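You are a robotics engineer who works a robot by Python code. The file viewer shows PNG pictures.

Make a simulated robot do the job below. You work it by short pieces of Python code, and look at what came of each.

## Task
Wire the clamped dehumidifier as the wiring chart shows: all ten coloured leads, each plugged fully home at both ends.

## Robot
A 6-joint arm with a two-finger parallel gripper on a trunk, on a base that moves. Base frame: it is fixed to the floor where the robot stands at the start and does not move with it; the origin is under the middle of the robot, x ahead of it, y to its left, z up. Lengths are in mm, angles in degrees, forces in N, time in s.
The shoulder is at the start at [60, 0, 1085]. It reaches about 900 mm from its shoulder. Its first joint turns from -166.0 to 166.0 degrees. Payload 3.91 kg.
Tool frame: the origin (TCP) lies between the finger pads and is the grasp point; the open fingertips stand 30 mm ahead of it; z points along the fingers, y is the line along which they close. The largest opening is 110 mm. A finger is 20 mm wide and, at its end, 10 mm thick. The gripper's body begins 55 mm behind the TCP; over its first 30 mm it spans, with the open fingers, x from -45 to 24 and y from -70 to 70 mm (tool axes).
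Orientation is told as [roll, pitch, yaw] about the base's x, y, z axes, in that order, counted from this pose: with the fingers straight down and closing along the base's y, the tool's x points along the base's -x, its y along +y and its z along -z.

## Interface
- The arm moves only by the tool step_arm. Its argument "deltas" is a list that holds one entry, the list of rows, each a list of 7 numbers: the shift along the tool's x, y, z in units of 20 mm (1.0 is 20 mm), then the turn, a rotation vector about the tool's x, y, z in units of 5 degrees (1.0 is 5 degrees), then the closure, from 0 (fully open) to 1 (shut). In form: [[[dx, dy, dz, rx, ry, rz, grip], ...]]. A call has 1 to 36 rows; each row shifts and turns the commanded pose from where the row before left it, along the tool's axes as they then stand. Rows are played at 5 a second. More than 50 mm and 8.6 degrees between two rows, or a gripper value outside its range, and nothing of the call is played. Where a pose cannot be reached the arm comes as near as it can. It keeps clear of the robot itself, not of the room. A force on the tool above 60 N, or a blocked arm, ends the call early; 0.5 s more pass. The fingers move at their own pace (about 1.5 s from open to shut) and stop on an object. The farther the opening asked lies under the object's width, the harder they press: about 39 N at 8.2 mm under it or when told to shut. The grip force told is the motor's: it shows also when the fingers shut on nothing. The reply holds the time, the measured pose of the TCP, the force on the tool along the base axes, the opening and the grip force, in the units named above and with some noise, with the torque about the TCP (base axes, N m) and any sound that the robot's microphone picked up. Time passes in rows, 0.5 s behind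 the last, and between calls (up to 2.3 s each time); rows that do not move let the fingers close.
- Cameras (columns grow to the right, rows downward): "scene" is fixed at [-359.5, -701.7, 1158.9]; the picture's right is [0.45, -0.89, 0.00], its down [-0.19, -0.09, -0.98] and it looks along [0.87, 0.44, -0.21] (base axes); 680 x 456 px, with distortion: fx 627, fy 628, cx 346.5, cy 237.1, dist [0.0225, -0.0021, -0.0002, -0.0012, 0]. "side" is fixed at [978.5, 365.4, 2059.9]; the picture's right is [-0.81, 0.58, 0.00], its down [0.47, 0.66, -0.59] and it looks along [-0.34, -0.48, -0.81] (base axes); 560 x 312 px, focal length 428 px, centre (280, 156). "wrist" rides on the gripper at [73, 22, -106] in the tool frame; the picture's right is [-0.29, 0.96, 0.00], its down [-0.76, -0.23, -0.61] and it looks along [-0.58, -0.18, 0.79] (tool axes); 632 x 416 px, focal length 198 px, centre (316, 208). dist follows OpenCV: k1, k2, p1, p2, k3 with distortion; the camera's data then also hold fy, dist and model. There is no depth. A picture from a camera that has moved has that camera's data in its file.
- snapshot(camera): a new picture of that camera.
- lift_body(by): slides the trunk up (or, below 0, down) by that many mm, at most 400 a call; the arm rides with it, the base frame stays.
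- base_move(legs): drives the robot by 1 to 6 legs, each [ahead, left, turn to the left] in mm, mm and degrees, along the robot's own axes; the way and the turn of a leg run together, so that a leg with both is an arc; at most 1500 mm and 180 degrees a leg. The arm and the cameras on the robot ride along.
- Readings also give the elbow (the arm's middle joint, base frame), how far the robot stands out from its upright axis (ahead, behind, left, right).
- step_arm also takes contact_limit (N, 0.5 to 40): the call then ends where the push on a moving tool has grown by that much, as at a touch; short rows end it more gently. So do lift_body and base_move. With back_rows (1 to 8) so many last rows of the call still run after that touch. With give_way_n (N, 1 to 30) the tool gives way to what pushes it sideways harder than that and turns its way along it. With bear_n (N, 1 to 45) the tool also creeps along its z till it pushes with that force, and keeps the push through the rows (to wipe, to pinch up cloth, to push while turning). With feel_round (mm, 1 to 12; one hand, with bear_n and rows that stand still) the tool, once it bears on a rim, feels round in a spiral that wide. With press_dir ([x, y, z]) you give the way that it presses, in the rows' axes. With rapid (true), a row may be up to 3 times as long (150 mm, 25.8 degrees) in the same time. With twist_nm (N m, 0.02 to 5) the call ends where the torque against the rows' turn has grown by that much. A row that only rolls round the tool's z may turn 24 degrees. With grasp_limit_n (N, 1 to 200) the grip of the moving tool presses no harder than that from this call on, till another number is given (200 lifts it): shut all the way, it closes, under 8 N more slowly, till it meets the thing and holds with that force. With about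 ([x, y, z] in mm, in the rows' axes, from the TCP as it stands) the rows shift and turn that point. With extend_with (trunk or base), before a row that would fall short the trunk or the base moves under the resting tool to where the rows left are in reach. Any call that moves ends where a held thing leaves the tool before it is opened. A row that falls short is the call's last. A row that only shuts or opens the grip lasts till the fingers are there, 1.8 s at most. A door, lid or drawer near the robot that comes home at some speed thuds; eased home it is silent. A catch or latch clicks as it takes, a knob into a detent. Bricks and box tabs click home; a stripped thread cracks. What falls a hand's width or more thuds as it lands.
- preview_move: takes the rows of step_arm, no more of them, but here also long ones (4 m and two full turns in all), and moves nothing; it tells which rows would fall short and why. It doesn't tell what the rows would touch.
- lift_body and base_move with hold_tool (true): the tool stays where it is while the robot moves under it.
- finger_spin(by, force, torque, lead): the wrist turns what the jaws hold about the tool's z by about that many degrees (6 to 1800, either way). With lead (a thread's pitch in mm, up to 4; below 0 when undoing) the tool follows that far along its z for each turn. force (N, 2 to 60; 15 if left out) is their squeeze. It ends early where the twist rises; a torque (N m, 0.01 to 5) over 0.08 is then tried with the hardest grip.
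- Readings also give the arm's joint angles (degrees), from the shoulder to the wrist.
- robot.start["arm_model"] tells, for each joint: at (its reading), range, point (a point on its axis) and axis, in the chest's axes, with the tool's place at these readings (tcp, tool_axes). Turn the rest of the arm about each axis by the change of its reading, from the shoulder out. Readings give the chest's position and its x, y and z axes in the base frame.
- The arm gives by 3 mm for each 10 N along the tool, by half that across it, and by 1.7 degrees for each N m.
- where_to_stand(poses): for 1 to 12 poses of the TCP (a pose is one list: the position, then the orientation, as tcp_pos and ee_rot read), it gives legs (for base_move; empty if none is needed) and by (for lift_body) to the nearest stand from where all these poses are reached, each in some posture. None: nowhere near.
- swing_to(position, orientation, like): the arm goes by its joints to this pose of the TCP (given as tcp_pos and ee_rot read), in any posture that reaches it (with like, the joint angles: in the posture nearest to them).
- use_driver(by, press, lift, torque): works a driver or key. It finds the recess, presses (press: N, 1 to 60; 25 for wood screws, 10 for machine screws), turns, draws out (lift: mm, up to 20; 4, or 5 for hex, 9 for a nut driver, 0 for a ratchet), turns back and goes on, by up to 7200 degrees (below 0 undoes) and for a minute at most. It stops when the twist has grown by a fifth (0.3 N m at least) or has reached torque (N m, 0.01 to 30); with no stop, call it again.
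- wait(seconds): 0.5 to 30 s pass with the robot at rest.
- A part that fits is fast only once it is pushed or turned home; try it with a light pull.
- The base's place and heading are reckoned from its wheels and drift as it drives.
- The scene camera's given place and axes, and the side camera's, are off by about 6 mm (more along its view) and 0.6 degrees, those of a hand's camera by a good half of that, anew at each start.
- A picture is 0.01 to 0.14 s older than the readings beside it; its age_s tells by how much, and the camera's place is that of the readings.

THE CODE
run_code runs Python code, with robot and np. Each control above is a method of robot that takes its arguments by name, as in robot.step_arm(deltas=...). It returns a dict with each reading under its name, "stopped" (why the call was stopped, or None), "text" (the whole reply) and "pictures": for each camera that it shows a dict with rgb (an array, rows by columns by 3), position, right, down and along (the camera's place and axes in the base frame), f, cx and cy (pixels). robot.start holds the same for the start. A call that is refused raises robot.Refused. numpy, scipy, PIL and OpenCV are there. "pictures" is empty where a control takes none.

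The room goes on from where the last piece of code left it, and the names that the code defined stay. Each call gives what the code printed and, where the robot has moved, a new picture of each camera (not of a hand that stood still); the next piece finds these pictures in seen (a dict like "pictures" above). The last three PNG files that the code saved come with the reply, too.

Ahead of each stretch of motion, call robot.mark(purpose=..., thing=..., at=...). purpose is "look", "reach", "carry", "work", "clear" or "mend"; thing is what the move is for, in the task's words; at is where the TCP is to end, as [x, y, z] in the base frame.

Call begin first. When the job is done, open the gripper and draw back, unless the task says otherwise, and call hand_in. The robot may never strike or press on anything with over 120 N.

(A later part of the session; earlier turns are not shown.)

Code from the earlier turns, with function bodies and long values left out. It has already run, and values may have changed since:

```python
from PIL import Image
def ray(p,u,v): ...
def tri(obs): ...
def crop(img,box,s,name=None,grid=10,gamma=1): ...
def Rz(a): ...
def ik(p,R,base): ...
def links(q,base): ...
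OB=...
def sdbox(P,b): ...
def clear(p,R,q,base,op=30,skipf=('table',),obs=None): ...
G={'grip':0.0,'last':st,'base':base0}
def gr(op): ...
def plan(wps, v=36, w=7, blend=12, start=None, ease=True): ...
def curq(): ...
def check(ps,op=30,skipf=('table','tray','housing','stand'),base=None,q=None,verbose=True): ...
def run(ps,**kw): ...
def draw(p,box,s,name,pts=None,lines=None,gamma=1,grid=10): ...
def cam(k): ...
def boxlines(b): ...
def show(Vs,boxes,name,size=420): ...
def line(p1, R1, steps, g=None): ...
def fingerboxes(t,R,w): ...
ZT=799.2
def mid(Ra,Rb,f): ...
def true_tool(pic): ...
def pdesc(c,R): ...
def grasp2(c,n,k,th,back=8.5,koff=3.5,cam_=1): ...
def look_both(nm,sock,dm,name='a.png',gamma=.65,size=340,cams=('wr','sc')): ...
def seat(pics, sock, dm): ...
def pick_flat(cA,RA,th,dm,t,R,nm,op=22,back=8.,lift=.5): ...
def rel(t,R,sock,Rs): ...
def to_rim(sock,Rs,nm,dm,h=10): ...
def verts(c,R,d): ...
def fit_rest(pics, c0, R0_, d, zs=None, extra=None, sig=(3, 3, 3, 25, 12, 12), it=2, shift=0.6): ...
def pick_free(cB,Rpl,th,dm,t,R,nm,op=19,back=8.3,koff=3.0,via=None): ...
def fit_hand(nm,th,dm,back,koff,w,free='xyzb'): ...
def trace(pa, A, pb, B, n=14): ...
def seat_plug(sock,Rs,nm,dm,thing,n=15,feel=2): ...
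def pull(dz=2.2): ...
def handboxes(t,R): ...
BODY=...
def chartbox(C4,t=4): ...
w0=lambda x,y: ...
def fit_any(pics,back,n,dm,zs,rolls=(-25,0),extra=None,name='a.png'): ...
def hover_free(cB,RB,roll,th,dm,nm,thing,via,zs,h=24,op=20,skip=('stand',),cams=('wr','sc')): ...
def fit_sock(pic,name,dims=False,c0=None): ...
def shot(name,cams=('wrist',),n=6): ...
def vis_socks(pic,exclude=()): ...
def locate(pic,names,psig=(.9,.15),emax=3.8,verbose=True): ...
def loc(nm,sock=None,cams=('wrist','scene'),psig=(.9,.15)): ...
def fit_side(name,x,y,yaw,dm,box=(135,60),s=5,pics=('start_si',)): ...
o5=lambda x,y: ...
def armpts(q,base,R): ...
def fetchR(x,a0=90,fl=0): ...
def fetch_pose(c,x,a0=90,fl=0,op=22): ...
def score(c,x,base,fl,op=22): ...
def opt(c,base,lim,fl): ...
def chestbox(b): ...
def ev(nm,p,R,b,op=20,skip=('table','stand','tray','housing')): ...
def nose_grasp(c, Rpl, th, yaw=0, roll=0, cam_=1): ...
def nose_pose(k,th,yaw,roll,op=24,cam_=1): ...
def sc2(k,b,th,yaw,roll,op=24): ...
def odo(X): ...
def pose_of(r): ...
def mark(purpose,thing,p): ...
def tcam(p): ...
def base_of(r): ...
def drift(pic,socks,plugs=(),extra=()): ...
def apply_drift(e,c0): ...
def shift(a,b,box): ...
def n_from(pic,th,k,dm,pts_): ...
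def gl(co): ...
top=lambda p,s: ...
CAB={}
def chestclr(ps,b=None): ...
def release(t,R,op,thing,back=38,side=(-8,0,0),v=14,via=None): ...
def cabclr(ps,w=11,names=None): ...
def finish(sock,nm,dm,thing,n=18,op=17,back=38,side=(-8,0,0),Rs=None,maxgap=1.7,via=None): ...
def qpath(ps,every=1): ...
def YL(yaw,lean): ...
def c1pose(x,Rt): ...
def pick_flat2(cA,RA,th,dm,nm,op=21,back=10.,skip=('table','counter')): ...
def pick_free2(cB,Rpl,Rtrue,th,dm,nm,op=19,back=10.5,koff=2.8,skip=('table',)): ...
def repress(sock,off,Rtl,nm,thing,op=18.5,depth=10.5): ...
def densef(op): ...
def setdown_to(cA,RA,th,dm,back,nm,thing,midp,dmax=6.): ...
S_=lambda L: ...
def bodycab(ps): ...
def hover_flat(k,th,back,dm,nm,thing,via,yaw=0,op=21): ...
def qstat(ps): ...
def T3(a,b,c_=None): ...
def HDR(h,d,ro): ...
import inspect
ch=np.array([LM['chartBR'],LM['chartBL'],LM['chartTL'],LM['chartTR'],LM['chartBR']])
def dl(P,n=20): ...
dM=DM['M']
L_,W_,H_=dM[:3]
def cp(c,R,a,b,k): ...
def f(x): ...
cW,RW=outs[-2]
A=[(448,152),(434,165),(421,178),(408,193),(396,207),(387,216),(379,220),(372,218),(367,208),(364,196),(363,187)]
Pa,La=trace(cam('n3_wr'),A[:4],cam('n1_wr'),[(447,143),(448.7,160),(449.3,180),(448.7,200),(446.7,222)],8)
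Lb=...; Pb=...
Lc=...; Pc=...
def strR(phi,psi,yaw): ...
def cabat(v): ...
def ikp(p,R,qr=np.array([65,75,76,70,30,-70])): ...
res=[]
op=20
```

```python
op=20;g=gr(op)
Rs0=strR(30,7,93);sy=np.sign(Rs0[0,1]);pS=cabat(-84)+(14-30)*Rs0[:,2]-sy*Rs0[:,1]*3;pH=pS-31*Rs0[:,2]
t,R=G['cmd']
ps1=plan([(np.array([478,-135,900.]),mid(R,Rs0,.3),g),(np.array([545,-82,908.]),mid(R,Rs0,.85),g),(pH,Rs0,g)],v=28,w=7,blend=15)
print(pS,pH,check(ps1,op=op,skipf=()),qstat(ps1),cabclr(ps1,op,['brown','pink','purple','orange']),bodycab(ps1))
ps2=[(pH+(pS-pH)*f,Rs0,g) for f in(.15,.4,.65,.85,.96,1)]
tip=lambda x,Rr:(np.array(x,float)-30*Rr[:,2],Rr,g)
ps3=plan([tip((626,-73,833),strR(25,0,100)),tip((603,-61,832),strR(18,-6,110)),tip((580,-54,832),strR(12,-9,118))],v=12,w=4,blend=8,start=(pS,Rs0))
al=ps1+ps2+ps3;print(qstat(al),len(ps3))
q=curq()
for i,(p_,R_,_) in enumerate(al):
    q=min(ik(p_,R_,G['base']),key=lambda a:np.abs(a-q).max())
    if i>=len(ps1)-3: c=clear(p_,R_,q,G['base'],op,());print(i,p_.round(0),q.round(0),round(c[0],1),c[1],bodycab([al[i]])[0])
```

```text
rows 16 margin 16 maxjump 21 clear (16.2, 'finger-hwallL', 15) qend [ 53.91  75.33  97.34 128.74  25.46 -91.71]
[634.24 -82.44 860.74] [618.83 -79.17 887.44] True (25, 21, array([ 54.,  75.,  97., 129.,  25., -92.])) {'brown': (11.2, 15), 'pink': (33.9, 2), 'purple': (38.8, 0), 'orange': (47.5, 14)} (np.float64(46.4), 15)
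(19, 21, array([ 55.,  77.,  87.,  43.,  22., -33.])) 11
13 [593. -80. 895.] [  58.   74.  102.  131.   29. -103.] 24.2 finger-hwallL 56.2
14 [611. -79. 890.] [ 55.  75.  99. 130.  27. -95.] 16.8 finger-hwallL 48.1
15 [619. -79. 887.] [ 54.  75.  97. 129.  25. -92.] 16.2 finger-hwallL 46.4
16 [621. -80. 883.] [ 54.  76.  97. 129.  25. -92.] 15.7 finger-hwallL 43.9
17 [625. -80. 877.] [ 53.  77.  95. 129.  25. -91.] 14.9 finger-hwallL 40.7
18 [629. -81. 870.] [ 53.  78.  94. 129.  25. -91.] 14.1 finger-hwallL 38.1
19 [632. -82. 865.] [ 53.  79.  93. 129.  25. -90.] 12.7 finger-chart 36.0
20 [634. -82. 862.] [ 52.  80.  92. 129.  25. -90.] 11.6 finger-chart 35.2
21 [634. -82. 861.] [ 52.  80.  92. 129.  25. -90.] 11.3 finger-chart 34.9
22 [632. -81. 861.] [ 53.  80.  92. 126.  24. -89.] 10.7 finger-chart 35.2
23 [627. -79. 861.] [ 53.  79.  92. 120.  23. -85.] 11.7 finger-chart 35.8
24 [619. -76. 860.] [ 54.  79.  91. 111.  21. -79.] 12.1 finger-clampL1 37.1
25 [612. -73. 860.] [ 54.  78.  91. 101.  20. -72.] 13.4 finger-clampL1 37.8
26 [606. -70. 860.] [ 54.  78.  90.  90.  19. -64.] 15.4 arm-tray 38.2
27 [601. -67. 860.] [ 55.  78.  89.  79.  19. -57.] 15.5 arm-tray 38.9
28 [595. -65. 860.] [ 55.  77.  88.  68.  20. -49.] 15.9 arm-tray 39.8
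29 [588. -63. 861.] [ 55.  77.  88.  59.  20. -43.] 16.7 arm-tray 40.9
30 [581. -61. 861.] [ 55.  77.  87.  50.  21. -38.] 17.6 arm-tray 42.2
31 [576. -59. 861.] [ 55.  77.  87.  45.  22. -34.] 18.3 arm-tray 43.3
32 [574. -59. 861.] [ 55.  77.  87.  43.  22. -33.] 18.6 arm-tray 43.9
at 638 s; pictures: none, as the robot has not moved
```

```python
mark('reach','brown lead',pS);r=run(ps1+[ps1[-1]])
shot('w1',('wrist','scene','side'));t,R=true_tool('w1_wr');G['cmd']=(t,R);print(t,pH)
wl=[l for l in boxlines(OB['hwallL'])]
draw(cam('w1_wr'),(230,90,430,270),5,'a.png',lines=[CAB['brown'][:11]]+[l for b in fingerboxes(pS,Rs0,op)[:2] for l in boxlines(b)]+[dl(np.array([ch[0],ch[0]+(ch[3]-ch[0])*.3]))],gamma=.7)
draw(cam('w1_sc'),(370,240,500,360),8,'b.png',lines=[CAB['brown']]+[l for b in fingerboxes(pS,Rs0,op)[:2] for l in boxlines(b)],gamma=.7);
```

```text
t 641.7 tcp [620.63 -79.44 888.3 ] err [ 1.8  -0.27  0.86] 0.42 F [ 0.89 -0.22 -0.5 ] w 20.8 0.0 stop None ["joints allow a turn about the tool's z of: [230.0, -110.0]"]
[619.33 -79.91 888.01] [618.83 -79.17 887.44]
at 642 s; pictures: scene, wrist, side, a.png, b.png
```

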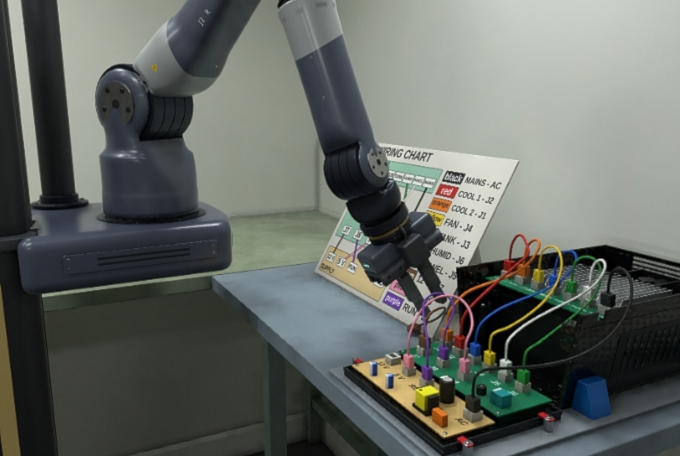

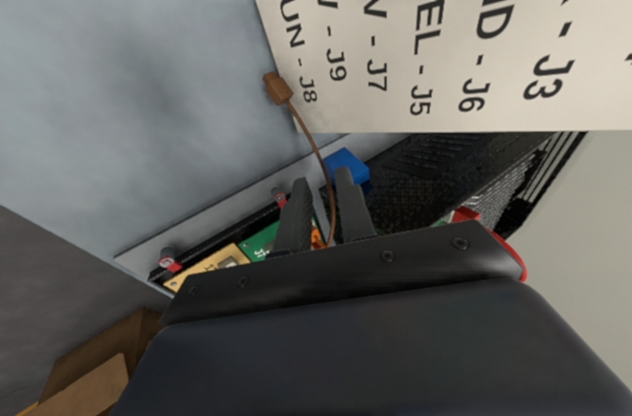

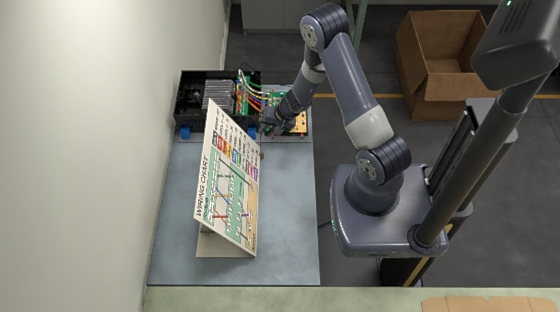

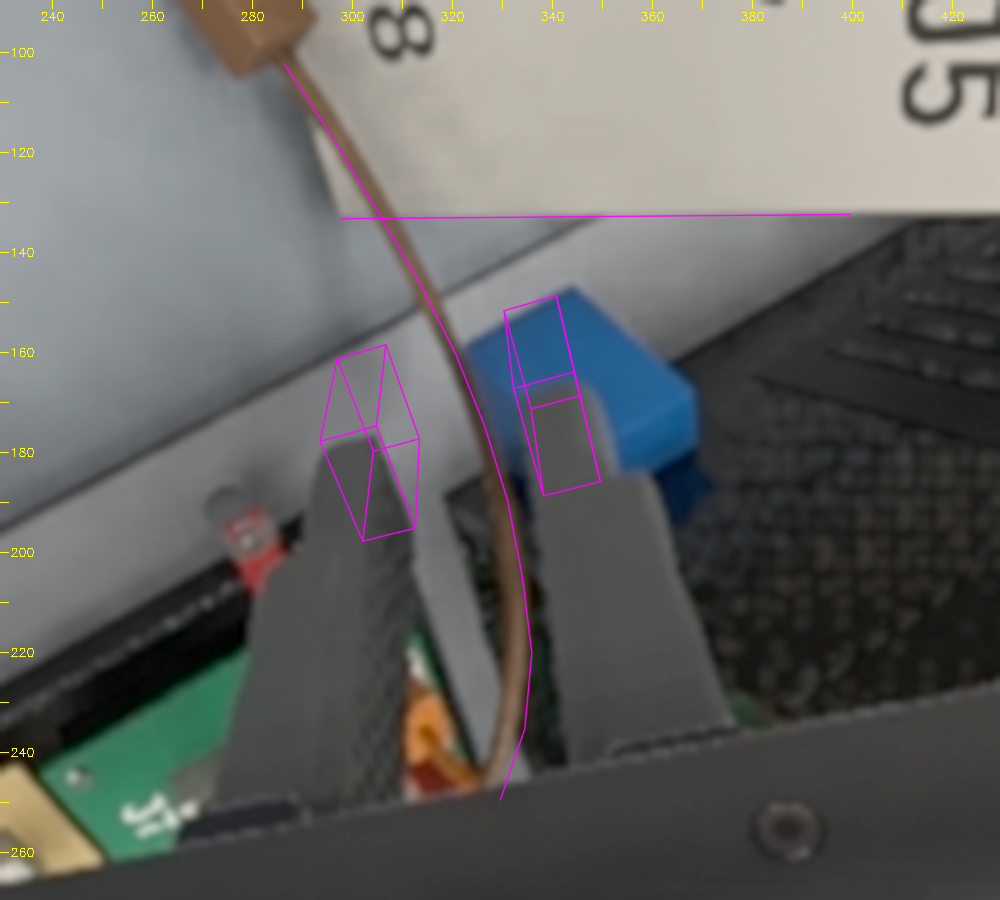

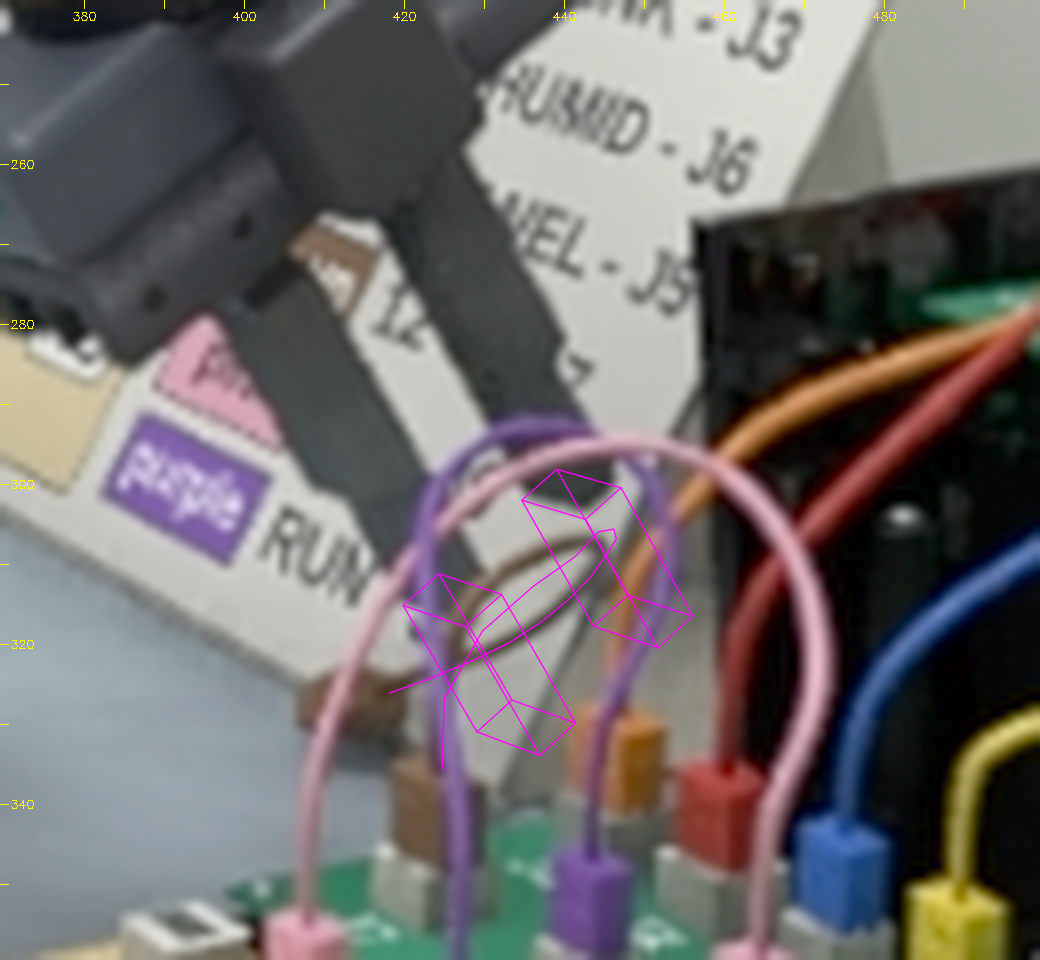

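```python
def onz(p,x,y,z):
    o,d=ray(p,x,y);return o+d*(z-o[2])/d[2]
w=cam('w1_wr')
print(onz(w,322,159,804.3),onz(w,343.5,147.5,804.3),onz(cam('n1_wr'),430,210,804.3),onz(cam('n1_wr'),455,213,804.3))
print([ (t_+R_@np.array([0,s*20.8,30])).round(0) for t_,R_ in[(pS,Rs0)] for s in(1,-1)])
```

```text
[665.25 -99.46 804.3 ] [694.15 -99.91 804.3 ] [665.69 -98.19 804.3 ] [696.97 -97.42 804.3 ]
[array([667., -85., 845.]), array([631., -87., 825.])]
at 642 s; pictures: none, as the robot has not moved
```

```python
pS2=pS+[0,2,0]-1.5*Rs0[:,2]
ps2=line(pS2,Rs0,[4,6,7,6,4,2]);r=run(ps2,contact_limit=3)
assert not r['stopped']
ps3=plan([tip((626,-72,834),strR(25,0,100)),tip((603,-61,833),strR(18,-6,110)),tip((580,-54,833),strR(12,-9,118))],v=8,w=4,blend=8)
mark('work','brown lead',ps3[-1][0]);r=run(ps3,contact_limit=3)
shot('w2',('wrist','scene','side'));t,R=true_tool('w2_wr');G['cmd']=(t,R)
crop(cam('w2_wr')['rgb'],(230,60,430,260),5,'a.png',gamma=.7)
crop(cam('w2_sc')['rgb'],(340,260,490,380),7,'b.png',gamma=.7);
```

```text
t 643.5 tcp [633.79 -81.82 860.6 ] err [ 0.29 -1.54 -1.43] 0.29 F [0.2  0.76 0.4 ] w 20.8 0.0 stop None ["joints allow a turn about the tool's z of: [240.0, -100.0]"]
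t 646.8 tcp [574.5  -58.49 860.9 ] err [ 0.66  0.1  -1.1 ] 0.24 F [-0.29  0.41  0.  ] w 20.8 0.0 stop None ["joints allow a turn about the tool's z of: [190.0, -150.0]"]
at 647 s; pictures: scene, wrist, side, a.png, b.png
```

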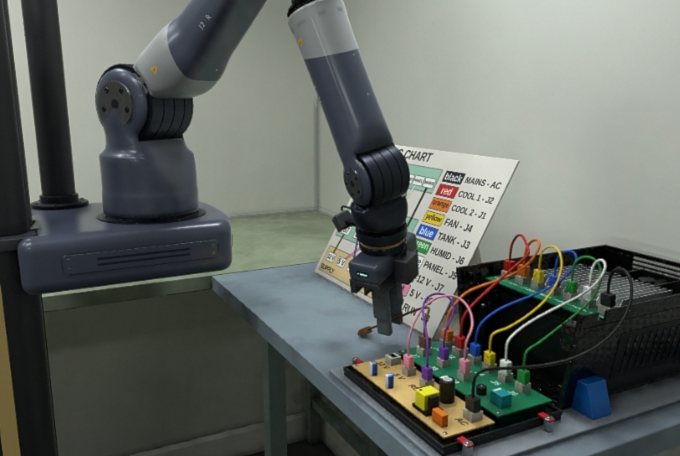

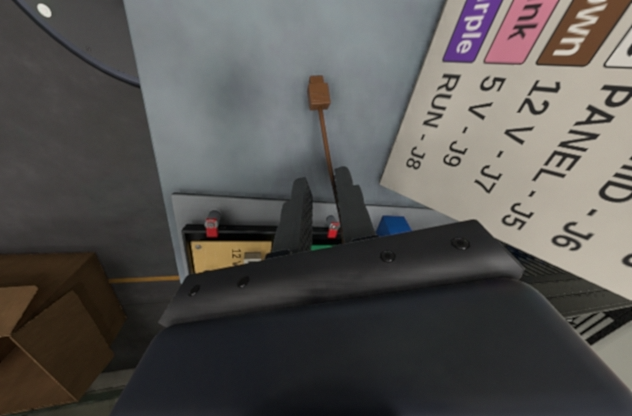

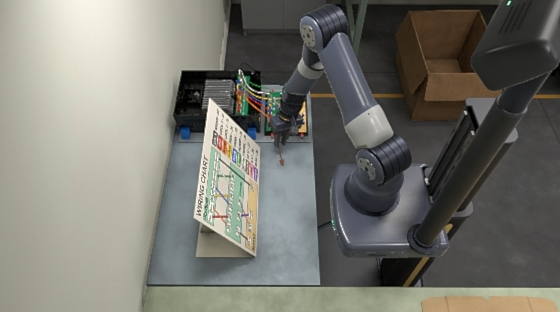

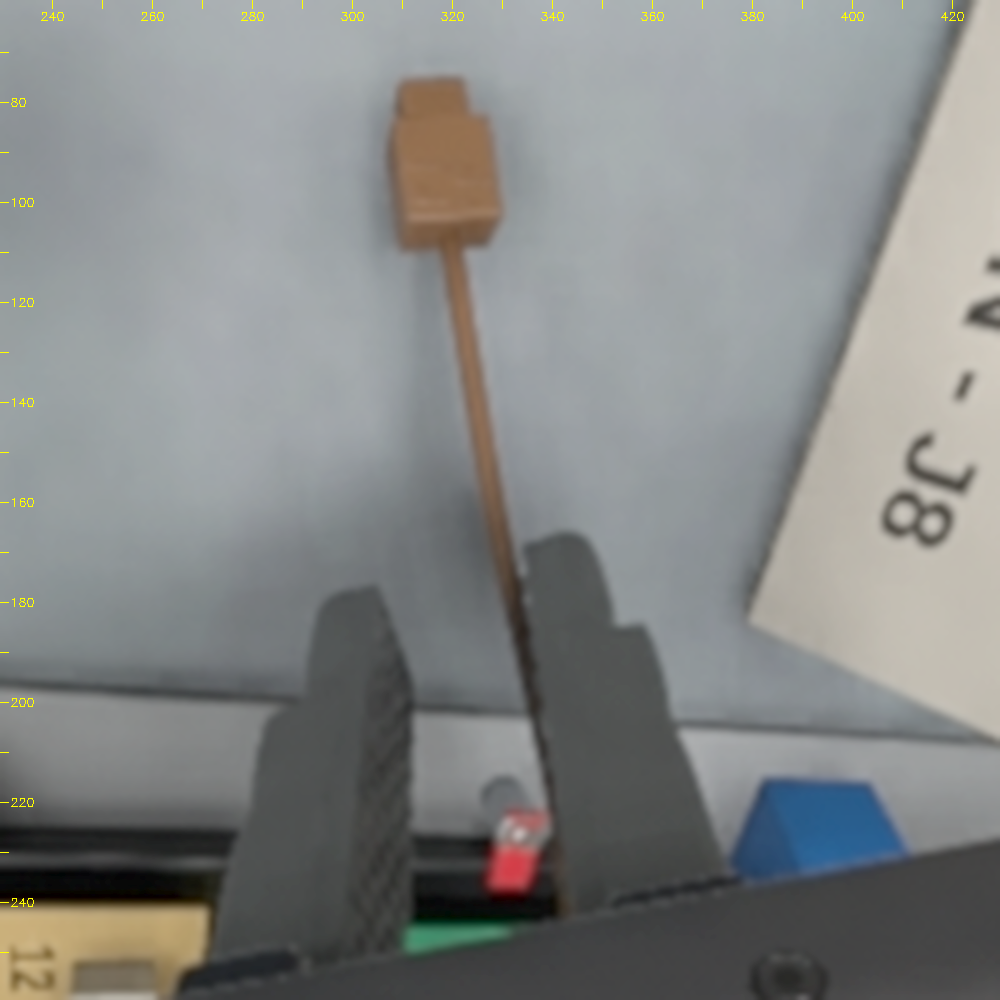

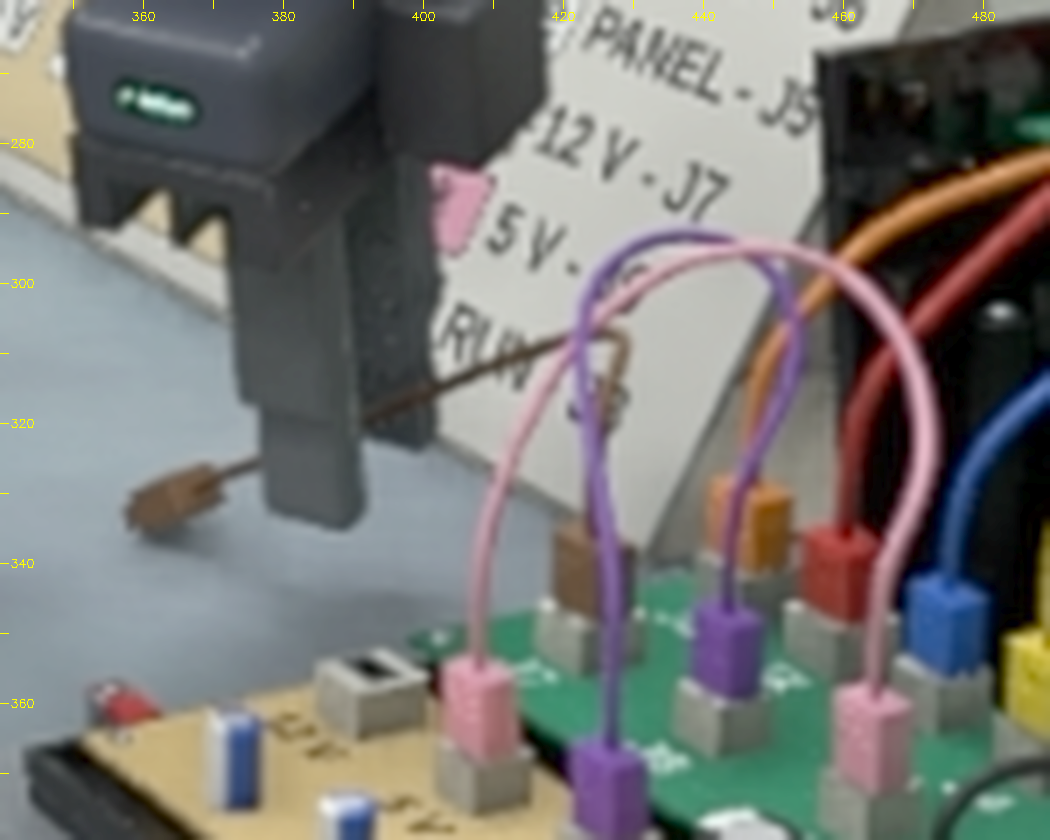

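```python
X,_=tri([(cam('w2_wr'),319.5,106),(cam('w2_sc'),370,328)]);print(X,_)
X2,_=tri([(cam('w2_wr'),316,77),(cam('w2_sc'),359,333)]);print(X2,_)
n=(X2-X)/np.linalg.norm(X2-X)
cW,RW=fit_any(['w2_wr','w2_sc'],X,n,dM,ZT,rolls=(-15,5))
Pw,Lw=trace(cam('w2_wr'),[(320,108),(324,135),(329,160),(334,190),(338,215),(342,242)],cam('w2_sc'),[(371,327.5),(380,324),(391,319.5),(400,315.5),(408,312)],8);print(Pw.round(0))
t,R=G['cmd'];print((Pw-t)@R)
```

```text
[573.01  -3.1  813.65] [2.0, 2.0]
[567.51  15.66 800.77] [0.8, 0.8]
1.65 shoulder [568.96, 9.0, 805.12] heading 101.5 dip 33.1 roll -8.8 k [-0.26, 0.5, 0.83]
1.49 shoulder [568.93, 9.0, 804.31] heading 101.1 dip 34.7 roll -0.6 k [-0.12, 0.56, 0.82]
[[574.  -5. 815.]
 [575. -17. 821.]
 [578. -28. 828.]
 [581. -39. 835.]
 [584. -50. 842.]
 [587. -62. 849.]
 [589. -73. 856.]
 [591. -84. 863.]]
[[ 45.34  12.86  52.06]
 [ 34.66  10.17  44.38]
 [ 23.44   9.58  36.84]
 [ 12.26   9.05  29.23]
 [  1.27   8.1   21.39]
 [ -9.6    7.1   13.39]
 [-20.46   6.09   5.37]
 [-30.65   3.88  -3.03]]
at 647 s; pictures: a.png
```

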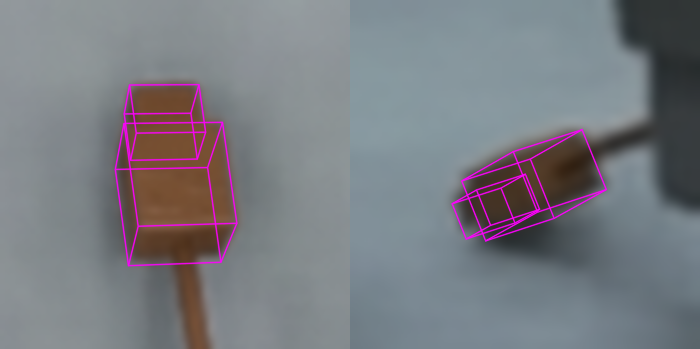

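```python
RW=HDR(101.3,34,-4);cW=np.array([569,9,805.]);op=22
pg,Rg=grasp2(cW,RW[:,0],RW[:,2],50,11.6,3.2);pp=pg-24*RW[:,0]-4*RW[:,2]
ps=plan([(pp,Rg,gr(op))],v=9,w=4);print(check(ps,op=op,skipf=()),qstat(ps),pp,pg)
mark('reach','brown lead',pg);r=run(ps+[ps[-1]])
shot('w3',('wrist','scene'));t,R=true_tool('w3_wr');G['cmd']=(t,R)
crop(cam('w3_wr')['rgb'],(260,90,400,250),5,'b.png',gamma=.7)
crop(cam('w3_sc')['rgb'],(340,280,450,360),8,'c.png',gamma=.7);
```

```text
rows 8 margin 39 maxjump 22 clear (-9.9, 'arm-hwallL', 7) qend [49.15 79.43 79.8  18.13 34.84 11.29]
False (22, 22, array([49., 79., 80., 18., 35., 11.])) [573.96 -22.87 850.49] [569.35  -1.22 840.38]
t 649.3 tcp [573.29 -23.68 850.9 ] err [-0.67 -0.81  0.41] 0.49 F [-0.06  0.08  0.2 ] w 21.9 0.0 stop None ["joints allow a turn about the tool's z of: [160.0, -180.0]"]
at 649 s; pictures: scene, wrist, side, b.png, c.png
```

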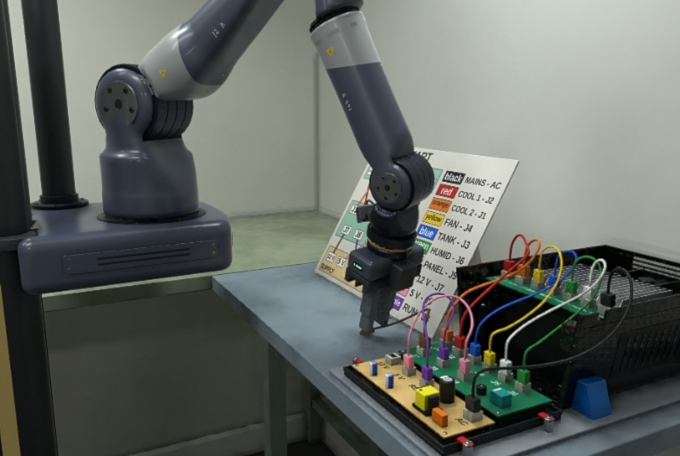

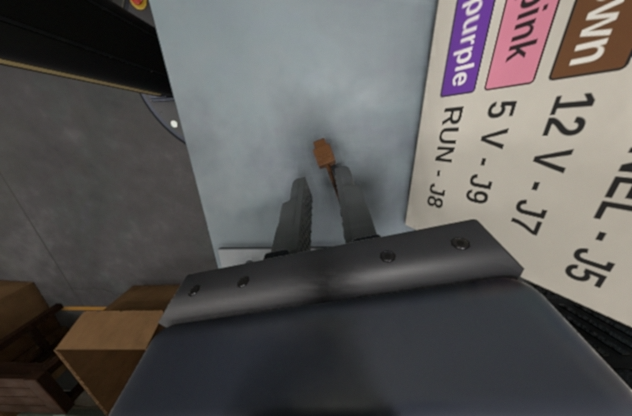

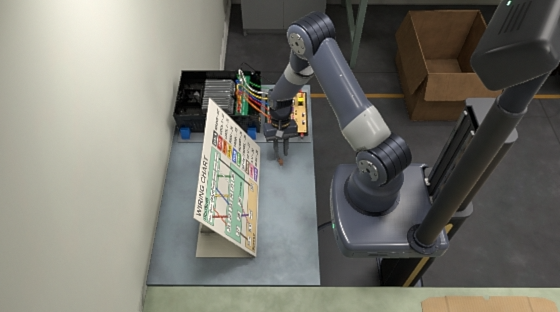

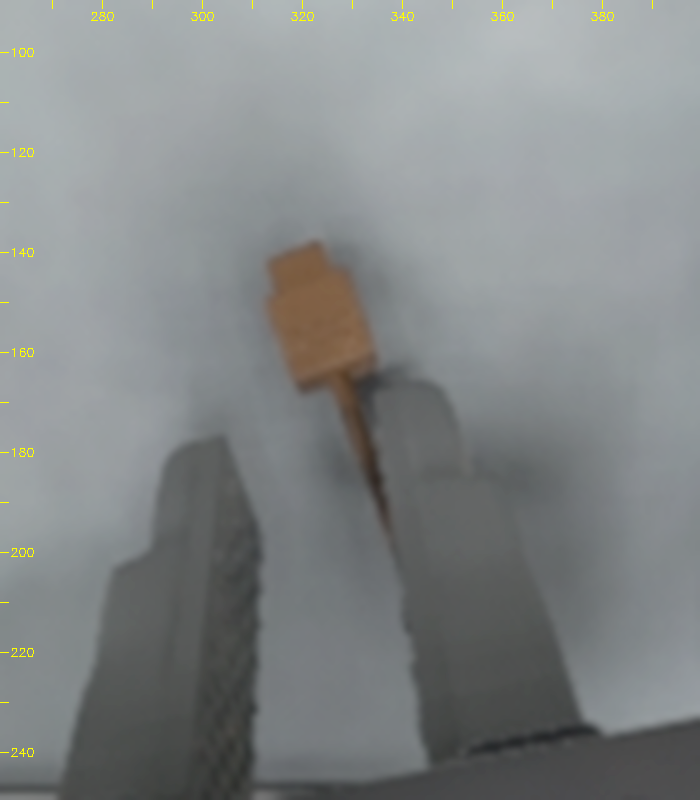

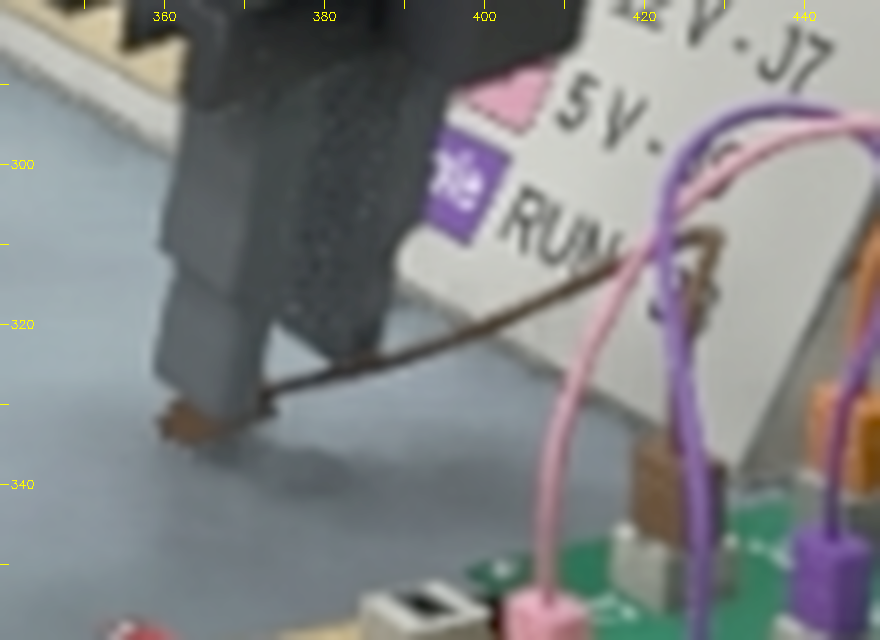

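```python
q=curq(); A_,r_=armpts(q,G['base'],R); d=sdbox(A_,OB['hwallL'])-r_; i=np.argmin(d); print(A_[i],r_[i],d[i],i,len(A_)); print(A_[-8:].round(0),r_[-8:])
t,R=G['cmd'];fb=fingerboxes(t,R,22)
c_,R_,e,Vs,B=fit_rest(['w3_wr','w3_sc'],cW+[3,0,0],HDR(108,22,0),dM,ZT,fb,sig=(3,3,3,20,12,12),it=3);pdesc(c_,R_);print(e,(c_-t)@R,(c_-R_[:,0]*14.6-t)@R);show(Vs,B[:2]+B[3:5],'a.png',450)
Image.fromarray(cam('w3_sc')['rgb'][120:400,300:620]).resize((1280,1120),Image.LANCZOS).save('b.png')
```

```text
[ 573.17  -69.29 1003.42] 38.0 71.83086504773242 28 31
[[ 569.  -76. 1067.]
 [ 574.  -83. 1050.]
 [ 558.  -91. 1047.]
 [ 590.  -75. 1052.]
 [ 573.  -76. 1026.]
 [ 573.  -69. 1003.]
 [ 475.  -15. 1367.]
 [ 521.   24. 1367.]] [35.67 35.   38.   38.   38.   38.   58.   58.  ]
shoulder [572.88, 9.86, 803.24] heading 110.3 dip 22.7 roll -1.8 k [-0.16, 0.35, 0.92]
1.4452394806399322 [18.24  4.71 53.54] [ 6.86  6.51 44.56]
at 649 s; pictures: a.png, b.png
```

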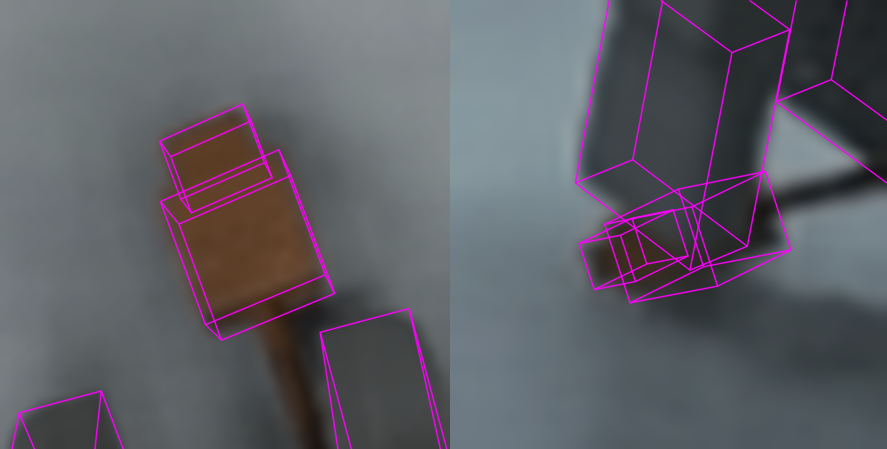

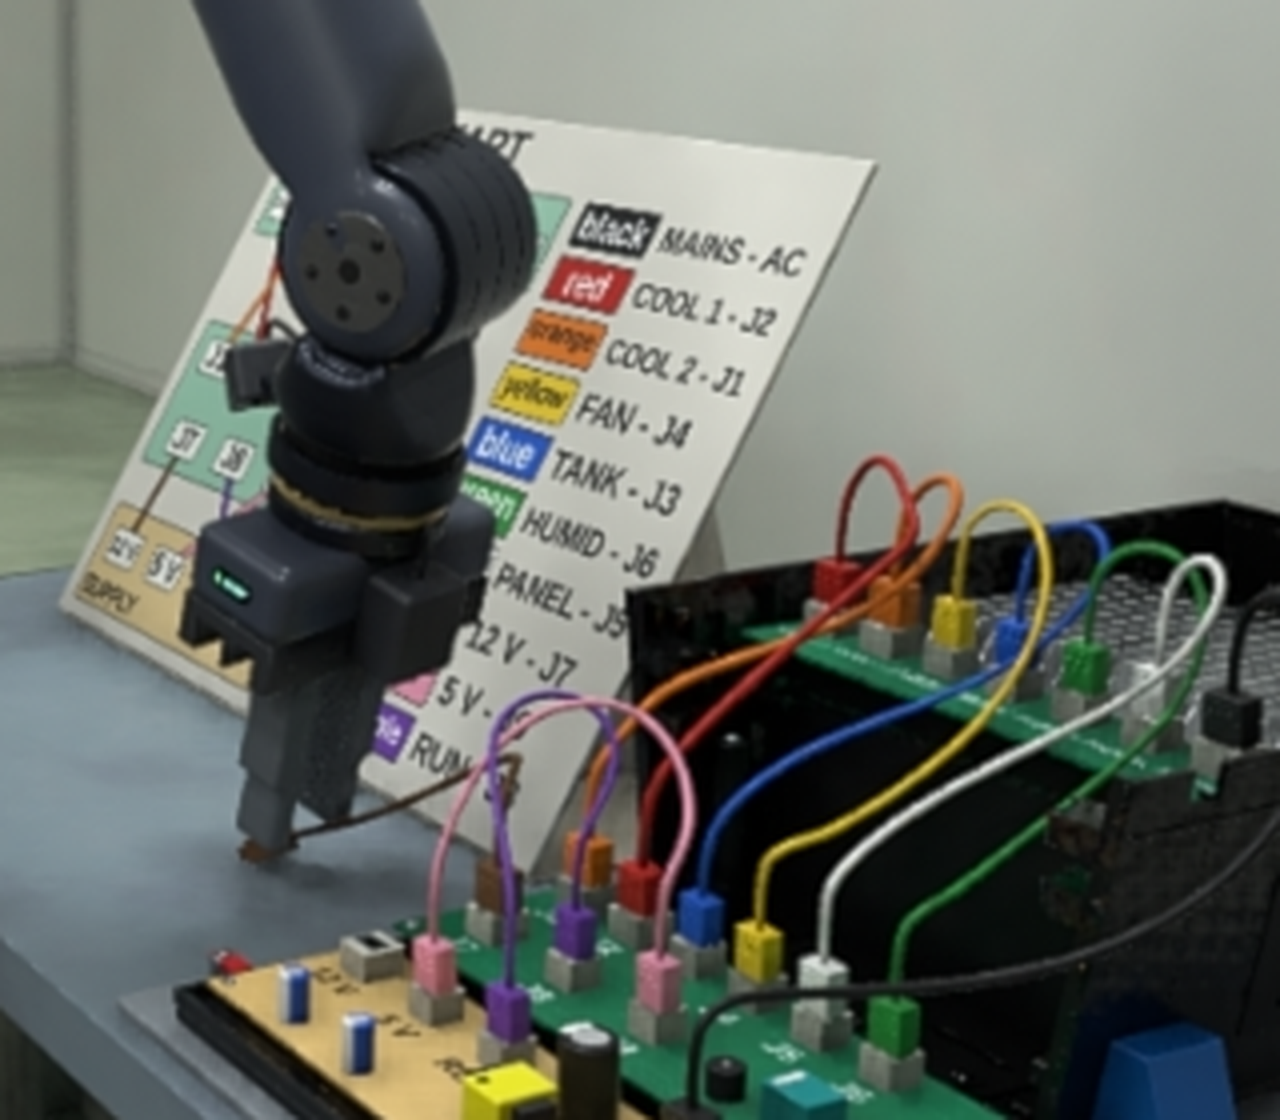

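```python
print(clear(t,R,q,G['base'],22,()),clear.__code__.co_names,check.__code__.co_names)
print(q,G['base'])
qq=min(ik(t,R,G['base']),key=lambda a:np.abs(a-q).max());print(qq,clear(t,R,qq,G['base'],22,()))
print(sdbox(BODY@R.T+t,OB['hwallL']).min(),BODY.min(0),BODY.max(0))
```

```text
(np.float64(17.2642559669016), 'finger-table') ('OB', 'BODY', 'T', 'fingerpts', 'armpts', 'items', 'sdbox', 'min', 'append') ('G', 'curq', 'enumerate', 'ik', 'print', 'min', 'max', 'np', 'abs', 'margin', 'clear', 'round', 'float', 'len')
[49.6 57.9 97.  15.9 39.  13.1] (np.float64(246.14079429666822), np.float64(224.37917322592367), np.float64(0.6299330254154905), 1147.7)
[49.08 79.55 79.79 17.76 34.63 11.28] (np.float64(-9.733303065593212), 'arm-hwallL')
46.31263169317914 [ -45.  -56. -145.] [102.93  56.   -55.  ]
at 649 s; pictures: none, as the robot has not moved
```

```python
print(robot.start['arm_model'])
for nme in ik.__code__.co_names+links.__code__.co_names:
    if nme in globals() and not callable(globals()[nme]) and not inspect.ismodule(globals()[nme]): print(nme,globals()[nme])
```

```text
{'at': [57.64, 12.63, 0.0, 94.68, 0.0, 72.71, -57.64], 'range': [[-164.0, 164.0], [-84.0, 118.0], [0.0, 0.0], [2.0, 152.0], [-164.0, 164.0], [-115.0, 115.0], [-172.0, 172.0]], 'point': [[59.9, 0.1, -165.5], [59.9, 0.1, 0.2], [72.7, -20.0, 106.7], [86.8, -42.3, 361.9], [137.0, -121.5, 301.3], [253.8, -305.8, 233.4], [253.8, -305.8, 163.4]], 'axis': [[0.0001, -0.0001, -1.0], [0.8447, 0.5352, 0.0], [0.0, 0.0, 0.0], [0.8447, 0.5352, 0.0], [0.511, -0.8065, -0.2973], [0.8447, 0.5353, -0.0001], [-0.0001, 0.0, -1.0]], 'slides': [False, False, False, False, False, False, False], 'tcp': [253.7, -305.8, 28.4], 'tool_axes': [[-1.0, 0.0, 0.0001], [0.0, 1.0, 0.0], [-0.0001, 0.0, -1.0]]}
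T {'blueA': array([ 440.86, -221.43,  816.49]), 'orangeA': array([ 493.36, -225.  ,  817.57]), 'purpleA': array([ 534.63, -263.03,  815.59]), 'whiteA': array([ 564.04, -283.05,  816.73]), 'pinkA': array([ 514.81, -150.05,  817.56]), 'blueB': array([589.52, -18.79, 816.34]), 'orangeB': array([646.9 , -25.52, 818.01]), 'pinkB': array([646.7 ,  29.84, 817.11]), 'purpleB': array([652.15, -74.36, 816.87]), 'whiteB': array([712.76, -79.68, 817.3 ]), 'red1': array([694.82, -31.19, 818.16]), 'green1': array([777.8 , -51.86, 817.9 ]), 'tabcorner': array([624.71,  87.52, 810.96]), 'AC': array([ 255.61, -551.88,  840.37]), '12V': array([ 348.22, -420.75,  841.99]), '5V': array([ 327.05, -451.36,  840.59]), 'RUN': array([ 305.38, -482.  ,  840.05]), 'J7': array([ 381.56, -451.72,  846.83]), 'J8': array([ 357.51, -485.53,  846.32]), 'J9': array([ 333.8 , -519.68,  845.41]), 'J1': array([ 418.13, -471.05,  847.04]), 'J6': array([ 335.48, -588.47,  845.18]), 'COOL1': array([ 507.37, -530.31,  925.95]), 'MAINS': array([ 411.28, -666.71,  925.33]), 'chartBR': array([ 491.74, -426.71,  815.45]), 'chartTR': array([ 616.56, -514.27, 1076.56]), 'chartTL': array([ 857.91, -173.9 , 1076.51]), 'chartBL': array([734.43, -92.  , 818.69]), 'tabc2': array([ 150.64, -577.12,  810.97])}
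L1 365.2341714571625
L2 204.28285572599228
A1 -4.711530946101558
A2 5.10216525235819
at 649 s; pictures: none, as the robot has not moved
```

```python
L2=float(np.hypot(30,336))
import dis,types
mine=set('c Rp t R p v W ps ok r ds nm c_ R_ e Vs B sc wr P L P2 L2 th ro back koff Rq pg Rg o w F op via wps cb0 outs cW RW ch dl ims dM L_ W_ H_ cp Rt_ s_ ob f s rows ob2 A Pa La Pb Lb Pc Lc strR cabat res phi psi yaw Rr sy pt q cl x ikp ph g Rs0 pS pH ps1 ps2 tip ps3 al i p_ wl onz X X2 n Pw Lw pp A_ r_ d fb qq nme c2_ R2_ _'.split())
def gl(co):
    o={i.argval for i in dis.get_instructions(co) if i.opname=='LOAD_GLOBAL'}
    for k in co.co_consts:
        if isinstance(k,types.CodeType): o|=gl(k)
    return o
for k,fn in list(globals().items()):
    if isinstance(fn,types.FunctionType) and fn.__globals__ is globals() and gl(fn.__code__)&mine: print(k,gl(fn.__code__)&mine)
t,R=G['cmd'];q=curq();print(q,min(ik(t,R,G['base']),key=lambda a:np.abs(a-q).max()))
```

```text
ik {'L2'}
f {'cp', 'ob'}
tip {'g'}
fit_side {'onz'}
cp {'W_', 'H_'}
cabat {'Pb'}
[49.6 57.9 97.  15.9 39.  13.1] [49.08 58.35 96.94 16.17 38.5  13.26]
at 649 s; pictures: none, as the robot has not moved
```

```python
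t,R=G['cmd'];yy=R[:,1]*np.sign(R[0,1]);Rn=Rz(7)@R
c1=t+R@np.array([-10,0,30.]);tn=c1+yy*10-Rn@np.array([-10,0,30.])
ps=line(tn,Rn,[2,3,3,2],gr(36));assert check(ps,op=36,skipf=())
r=run(ps+[ps[-1]])
shot('w4',('wrist','scene'));t,R=true_tool('w4_wr');G['cmd']=(t,R)
crop(cam('w4_wr')['rgb'],(260,90,400,250),5,'b.png',gamma=.7)
crop(cam('w4_sc')['rgb'],(340,280,450,360),8,'c.png',gamma=.7);
```

```text
rows 4 margin 55 maxjump 1 clear (17.3, 'finger-table', 0) qend [47.11 58.77 95.18 13.74 40.35 10.52]
t 650.6 tcp [583.42 -21.34 850.7 ] err [ 0.3  -0.43  0.67] 0.22 F [-0.17  0.24 -0.4 ] w 36.0 0.0 stop None ["joints allow a turn about the tool's z of: [160.0, -180.0]"]
at 653 s; pictures: scene, wrist, side, b.png, c.png
```

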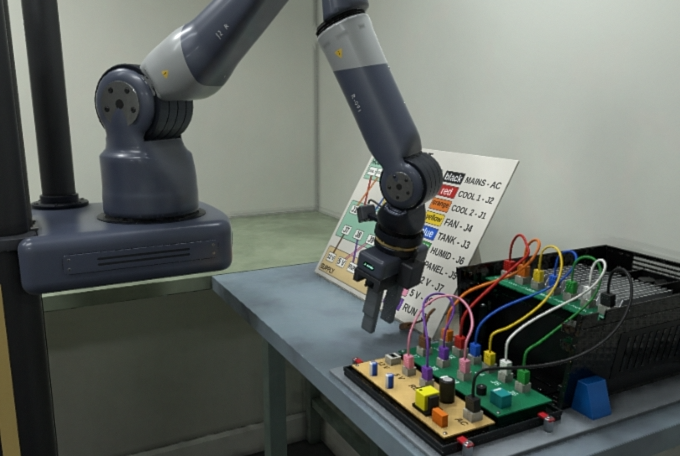

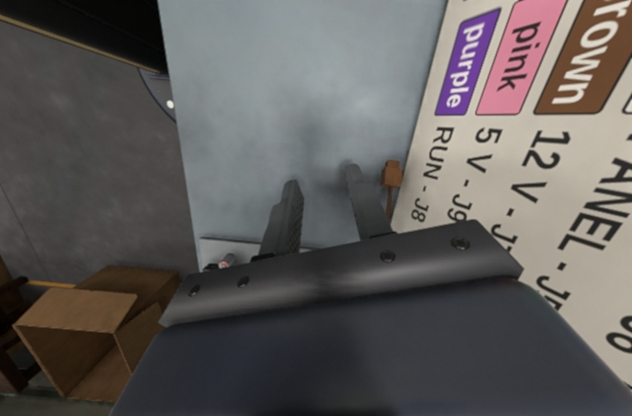

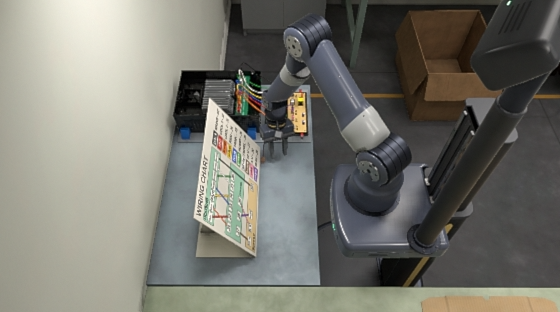

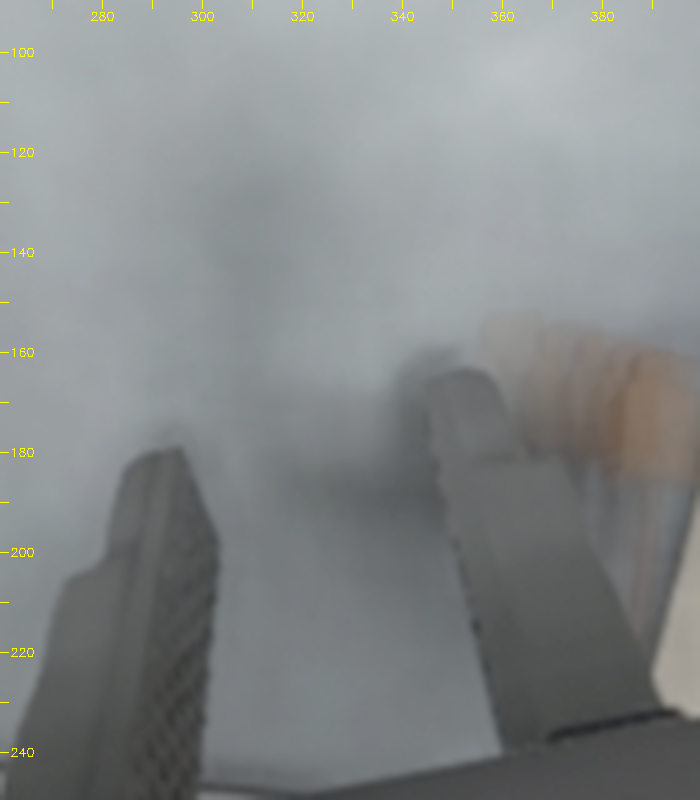

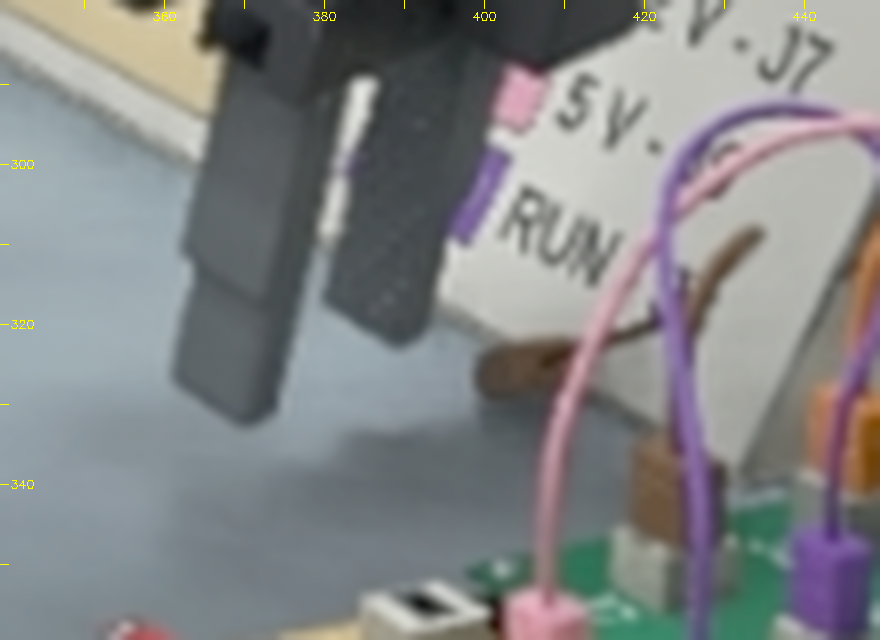

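```python
shot('w5',('wrist','scene','side'));t,R=true_tool('w5_wr')
X,e1=tri([(cam('w5_wr'),391,186),(cam('w5_sc'),411,324.5)]);print(X,e1)
c_,R_,e,Vs,B=fit_rest(['w5_wr','w5_sc'],np.array([636,-8,805.]),HDR(98,25,10),dM,ZT,fingerboxes(t,R,36),sig=(5,5,3,25,12,12),it=3);pdesc(c_,R_);print(e,sdbox(verts(c_,R_,dM),OB['chart']).min());show(Vs,B[:2],'a.png',450)
crop(cam('w5_wr')['rgb'],(330,130,440,245),8,'b.png',gamma=.7)
crop(cam('w5_sc')['rgb'],(370,290,460,350),11,'c.png',gamma=.7)
```

```text
[641.4  -13.06 810.07] [2.0, 2.0]
shoulder [636.01, -11.61, 806.97] heading 99.0 dip 21.0 roll 34.3 k [0.51, 0.38, 0.77]
2.5444905845434294 4.889703053397909
at 653 s; pictures: a.png, b.png, c.png
```

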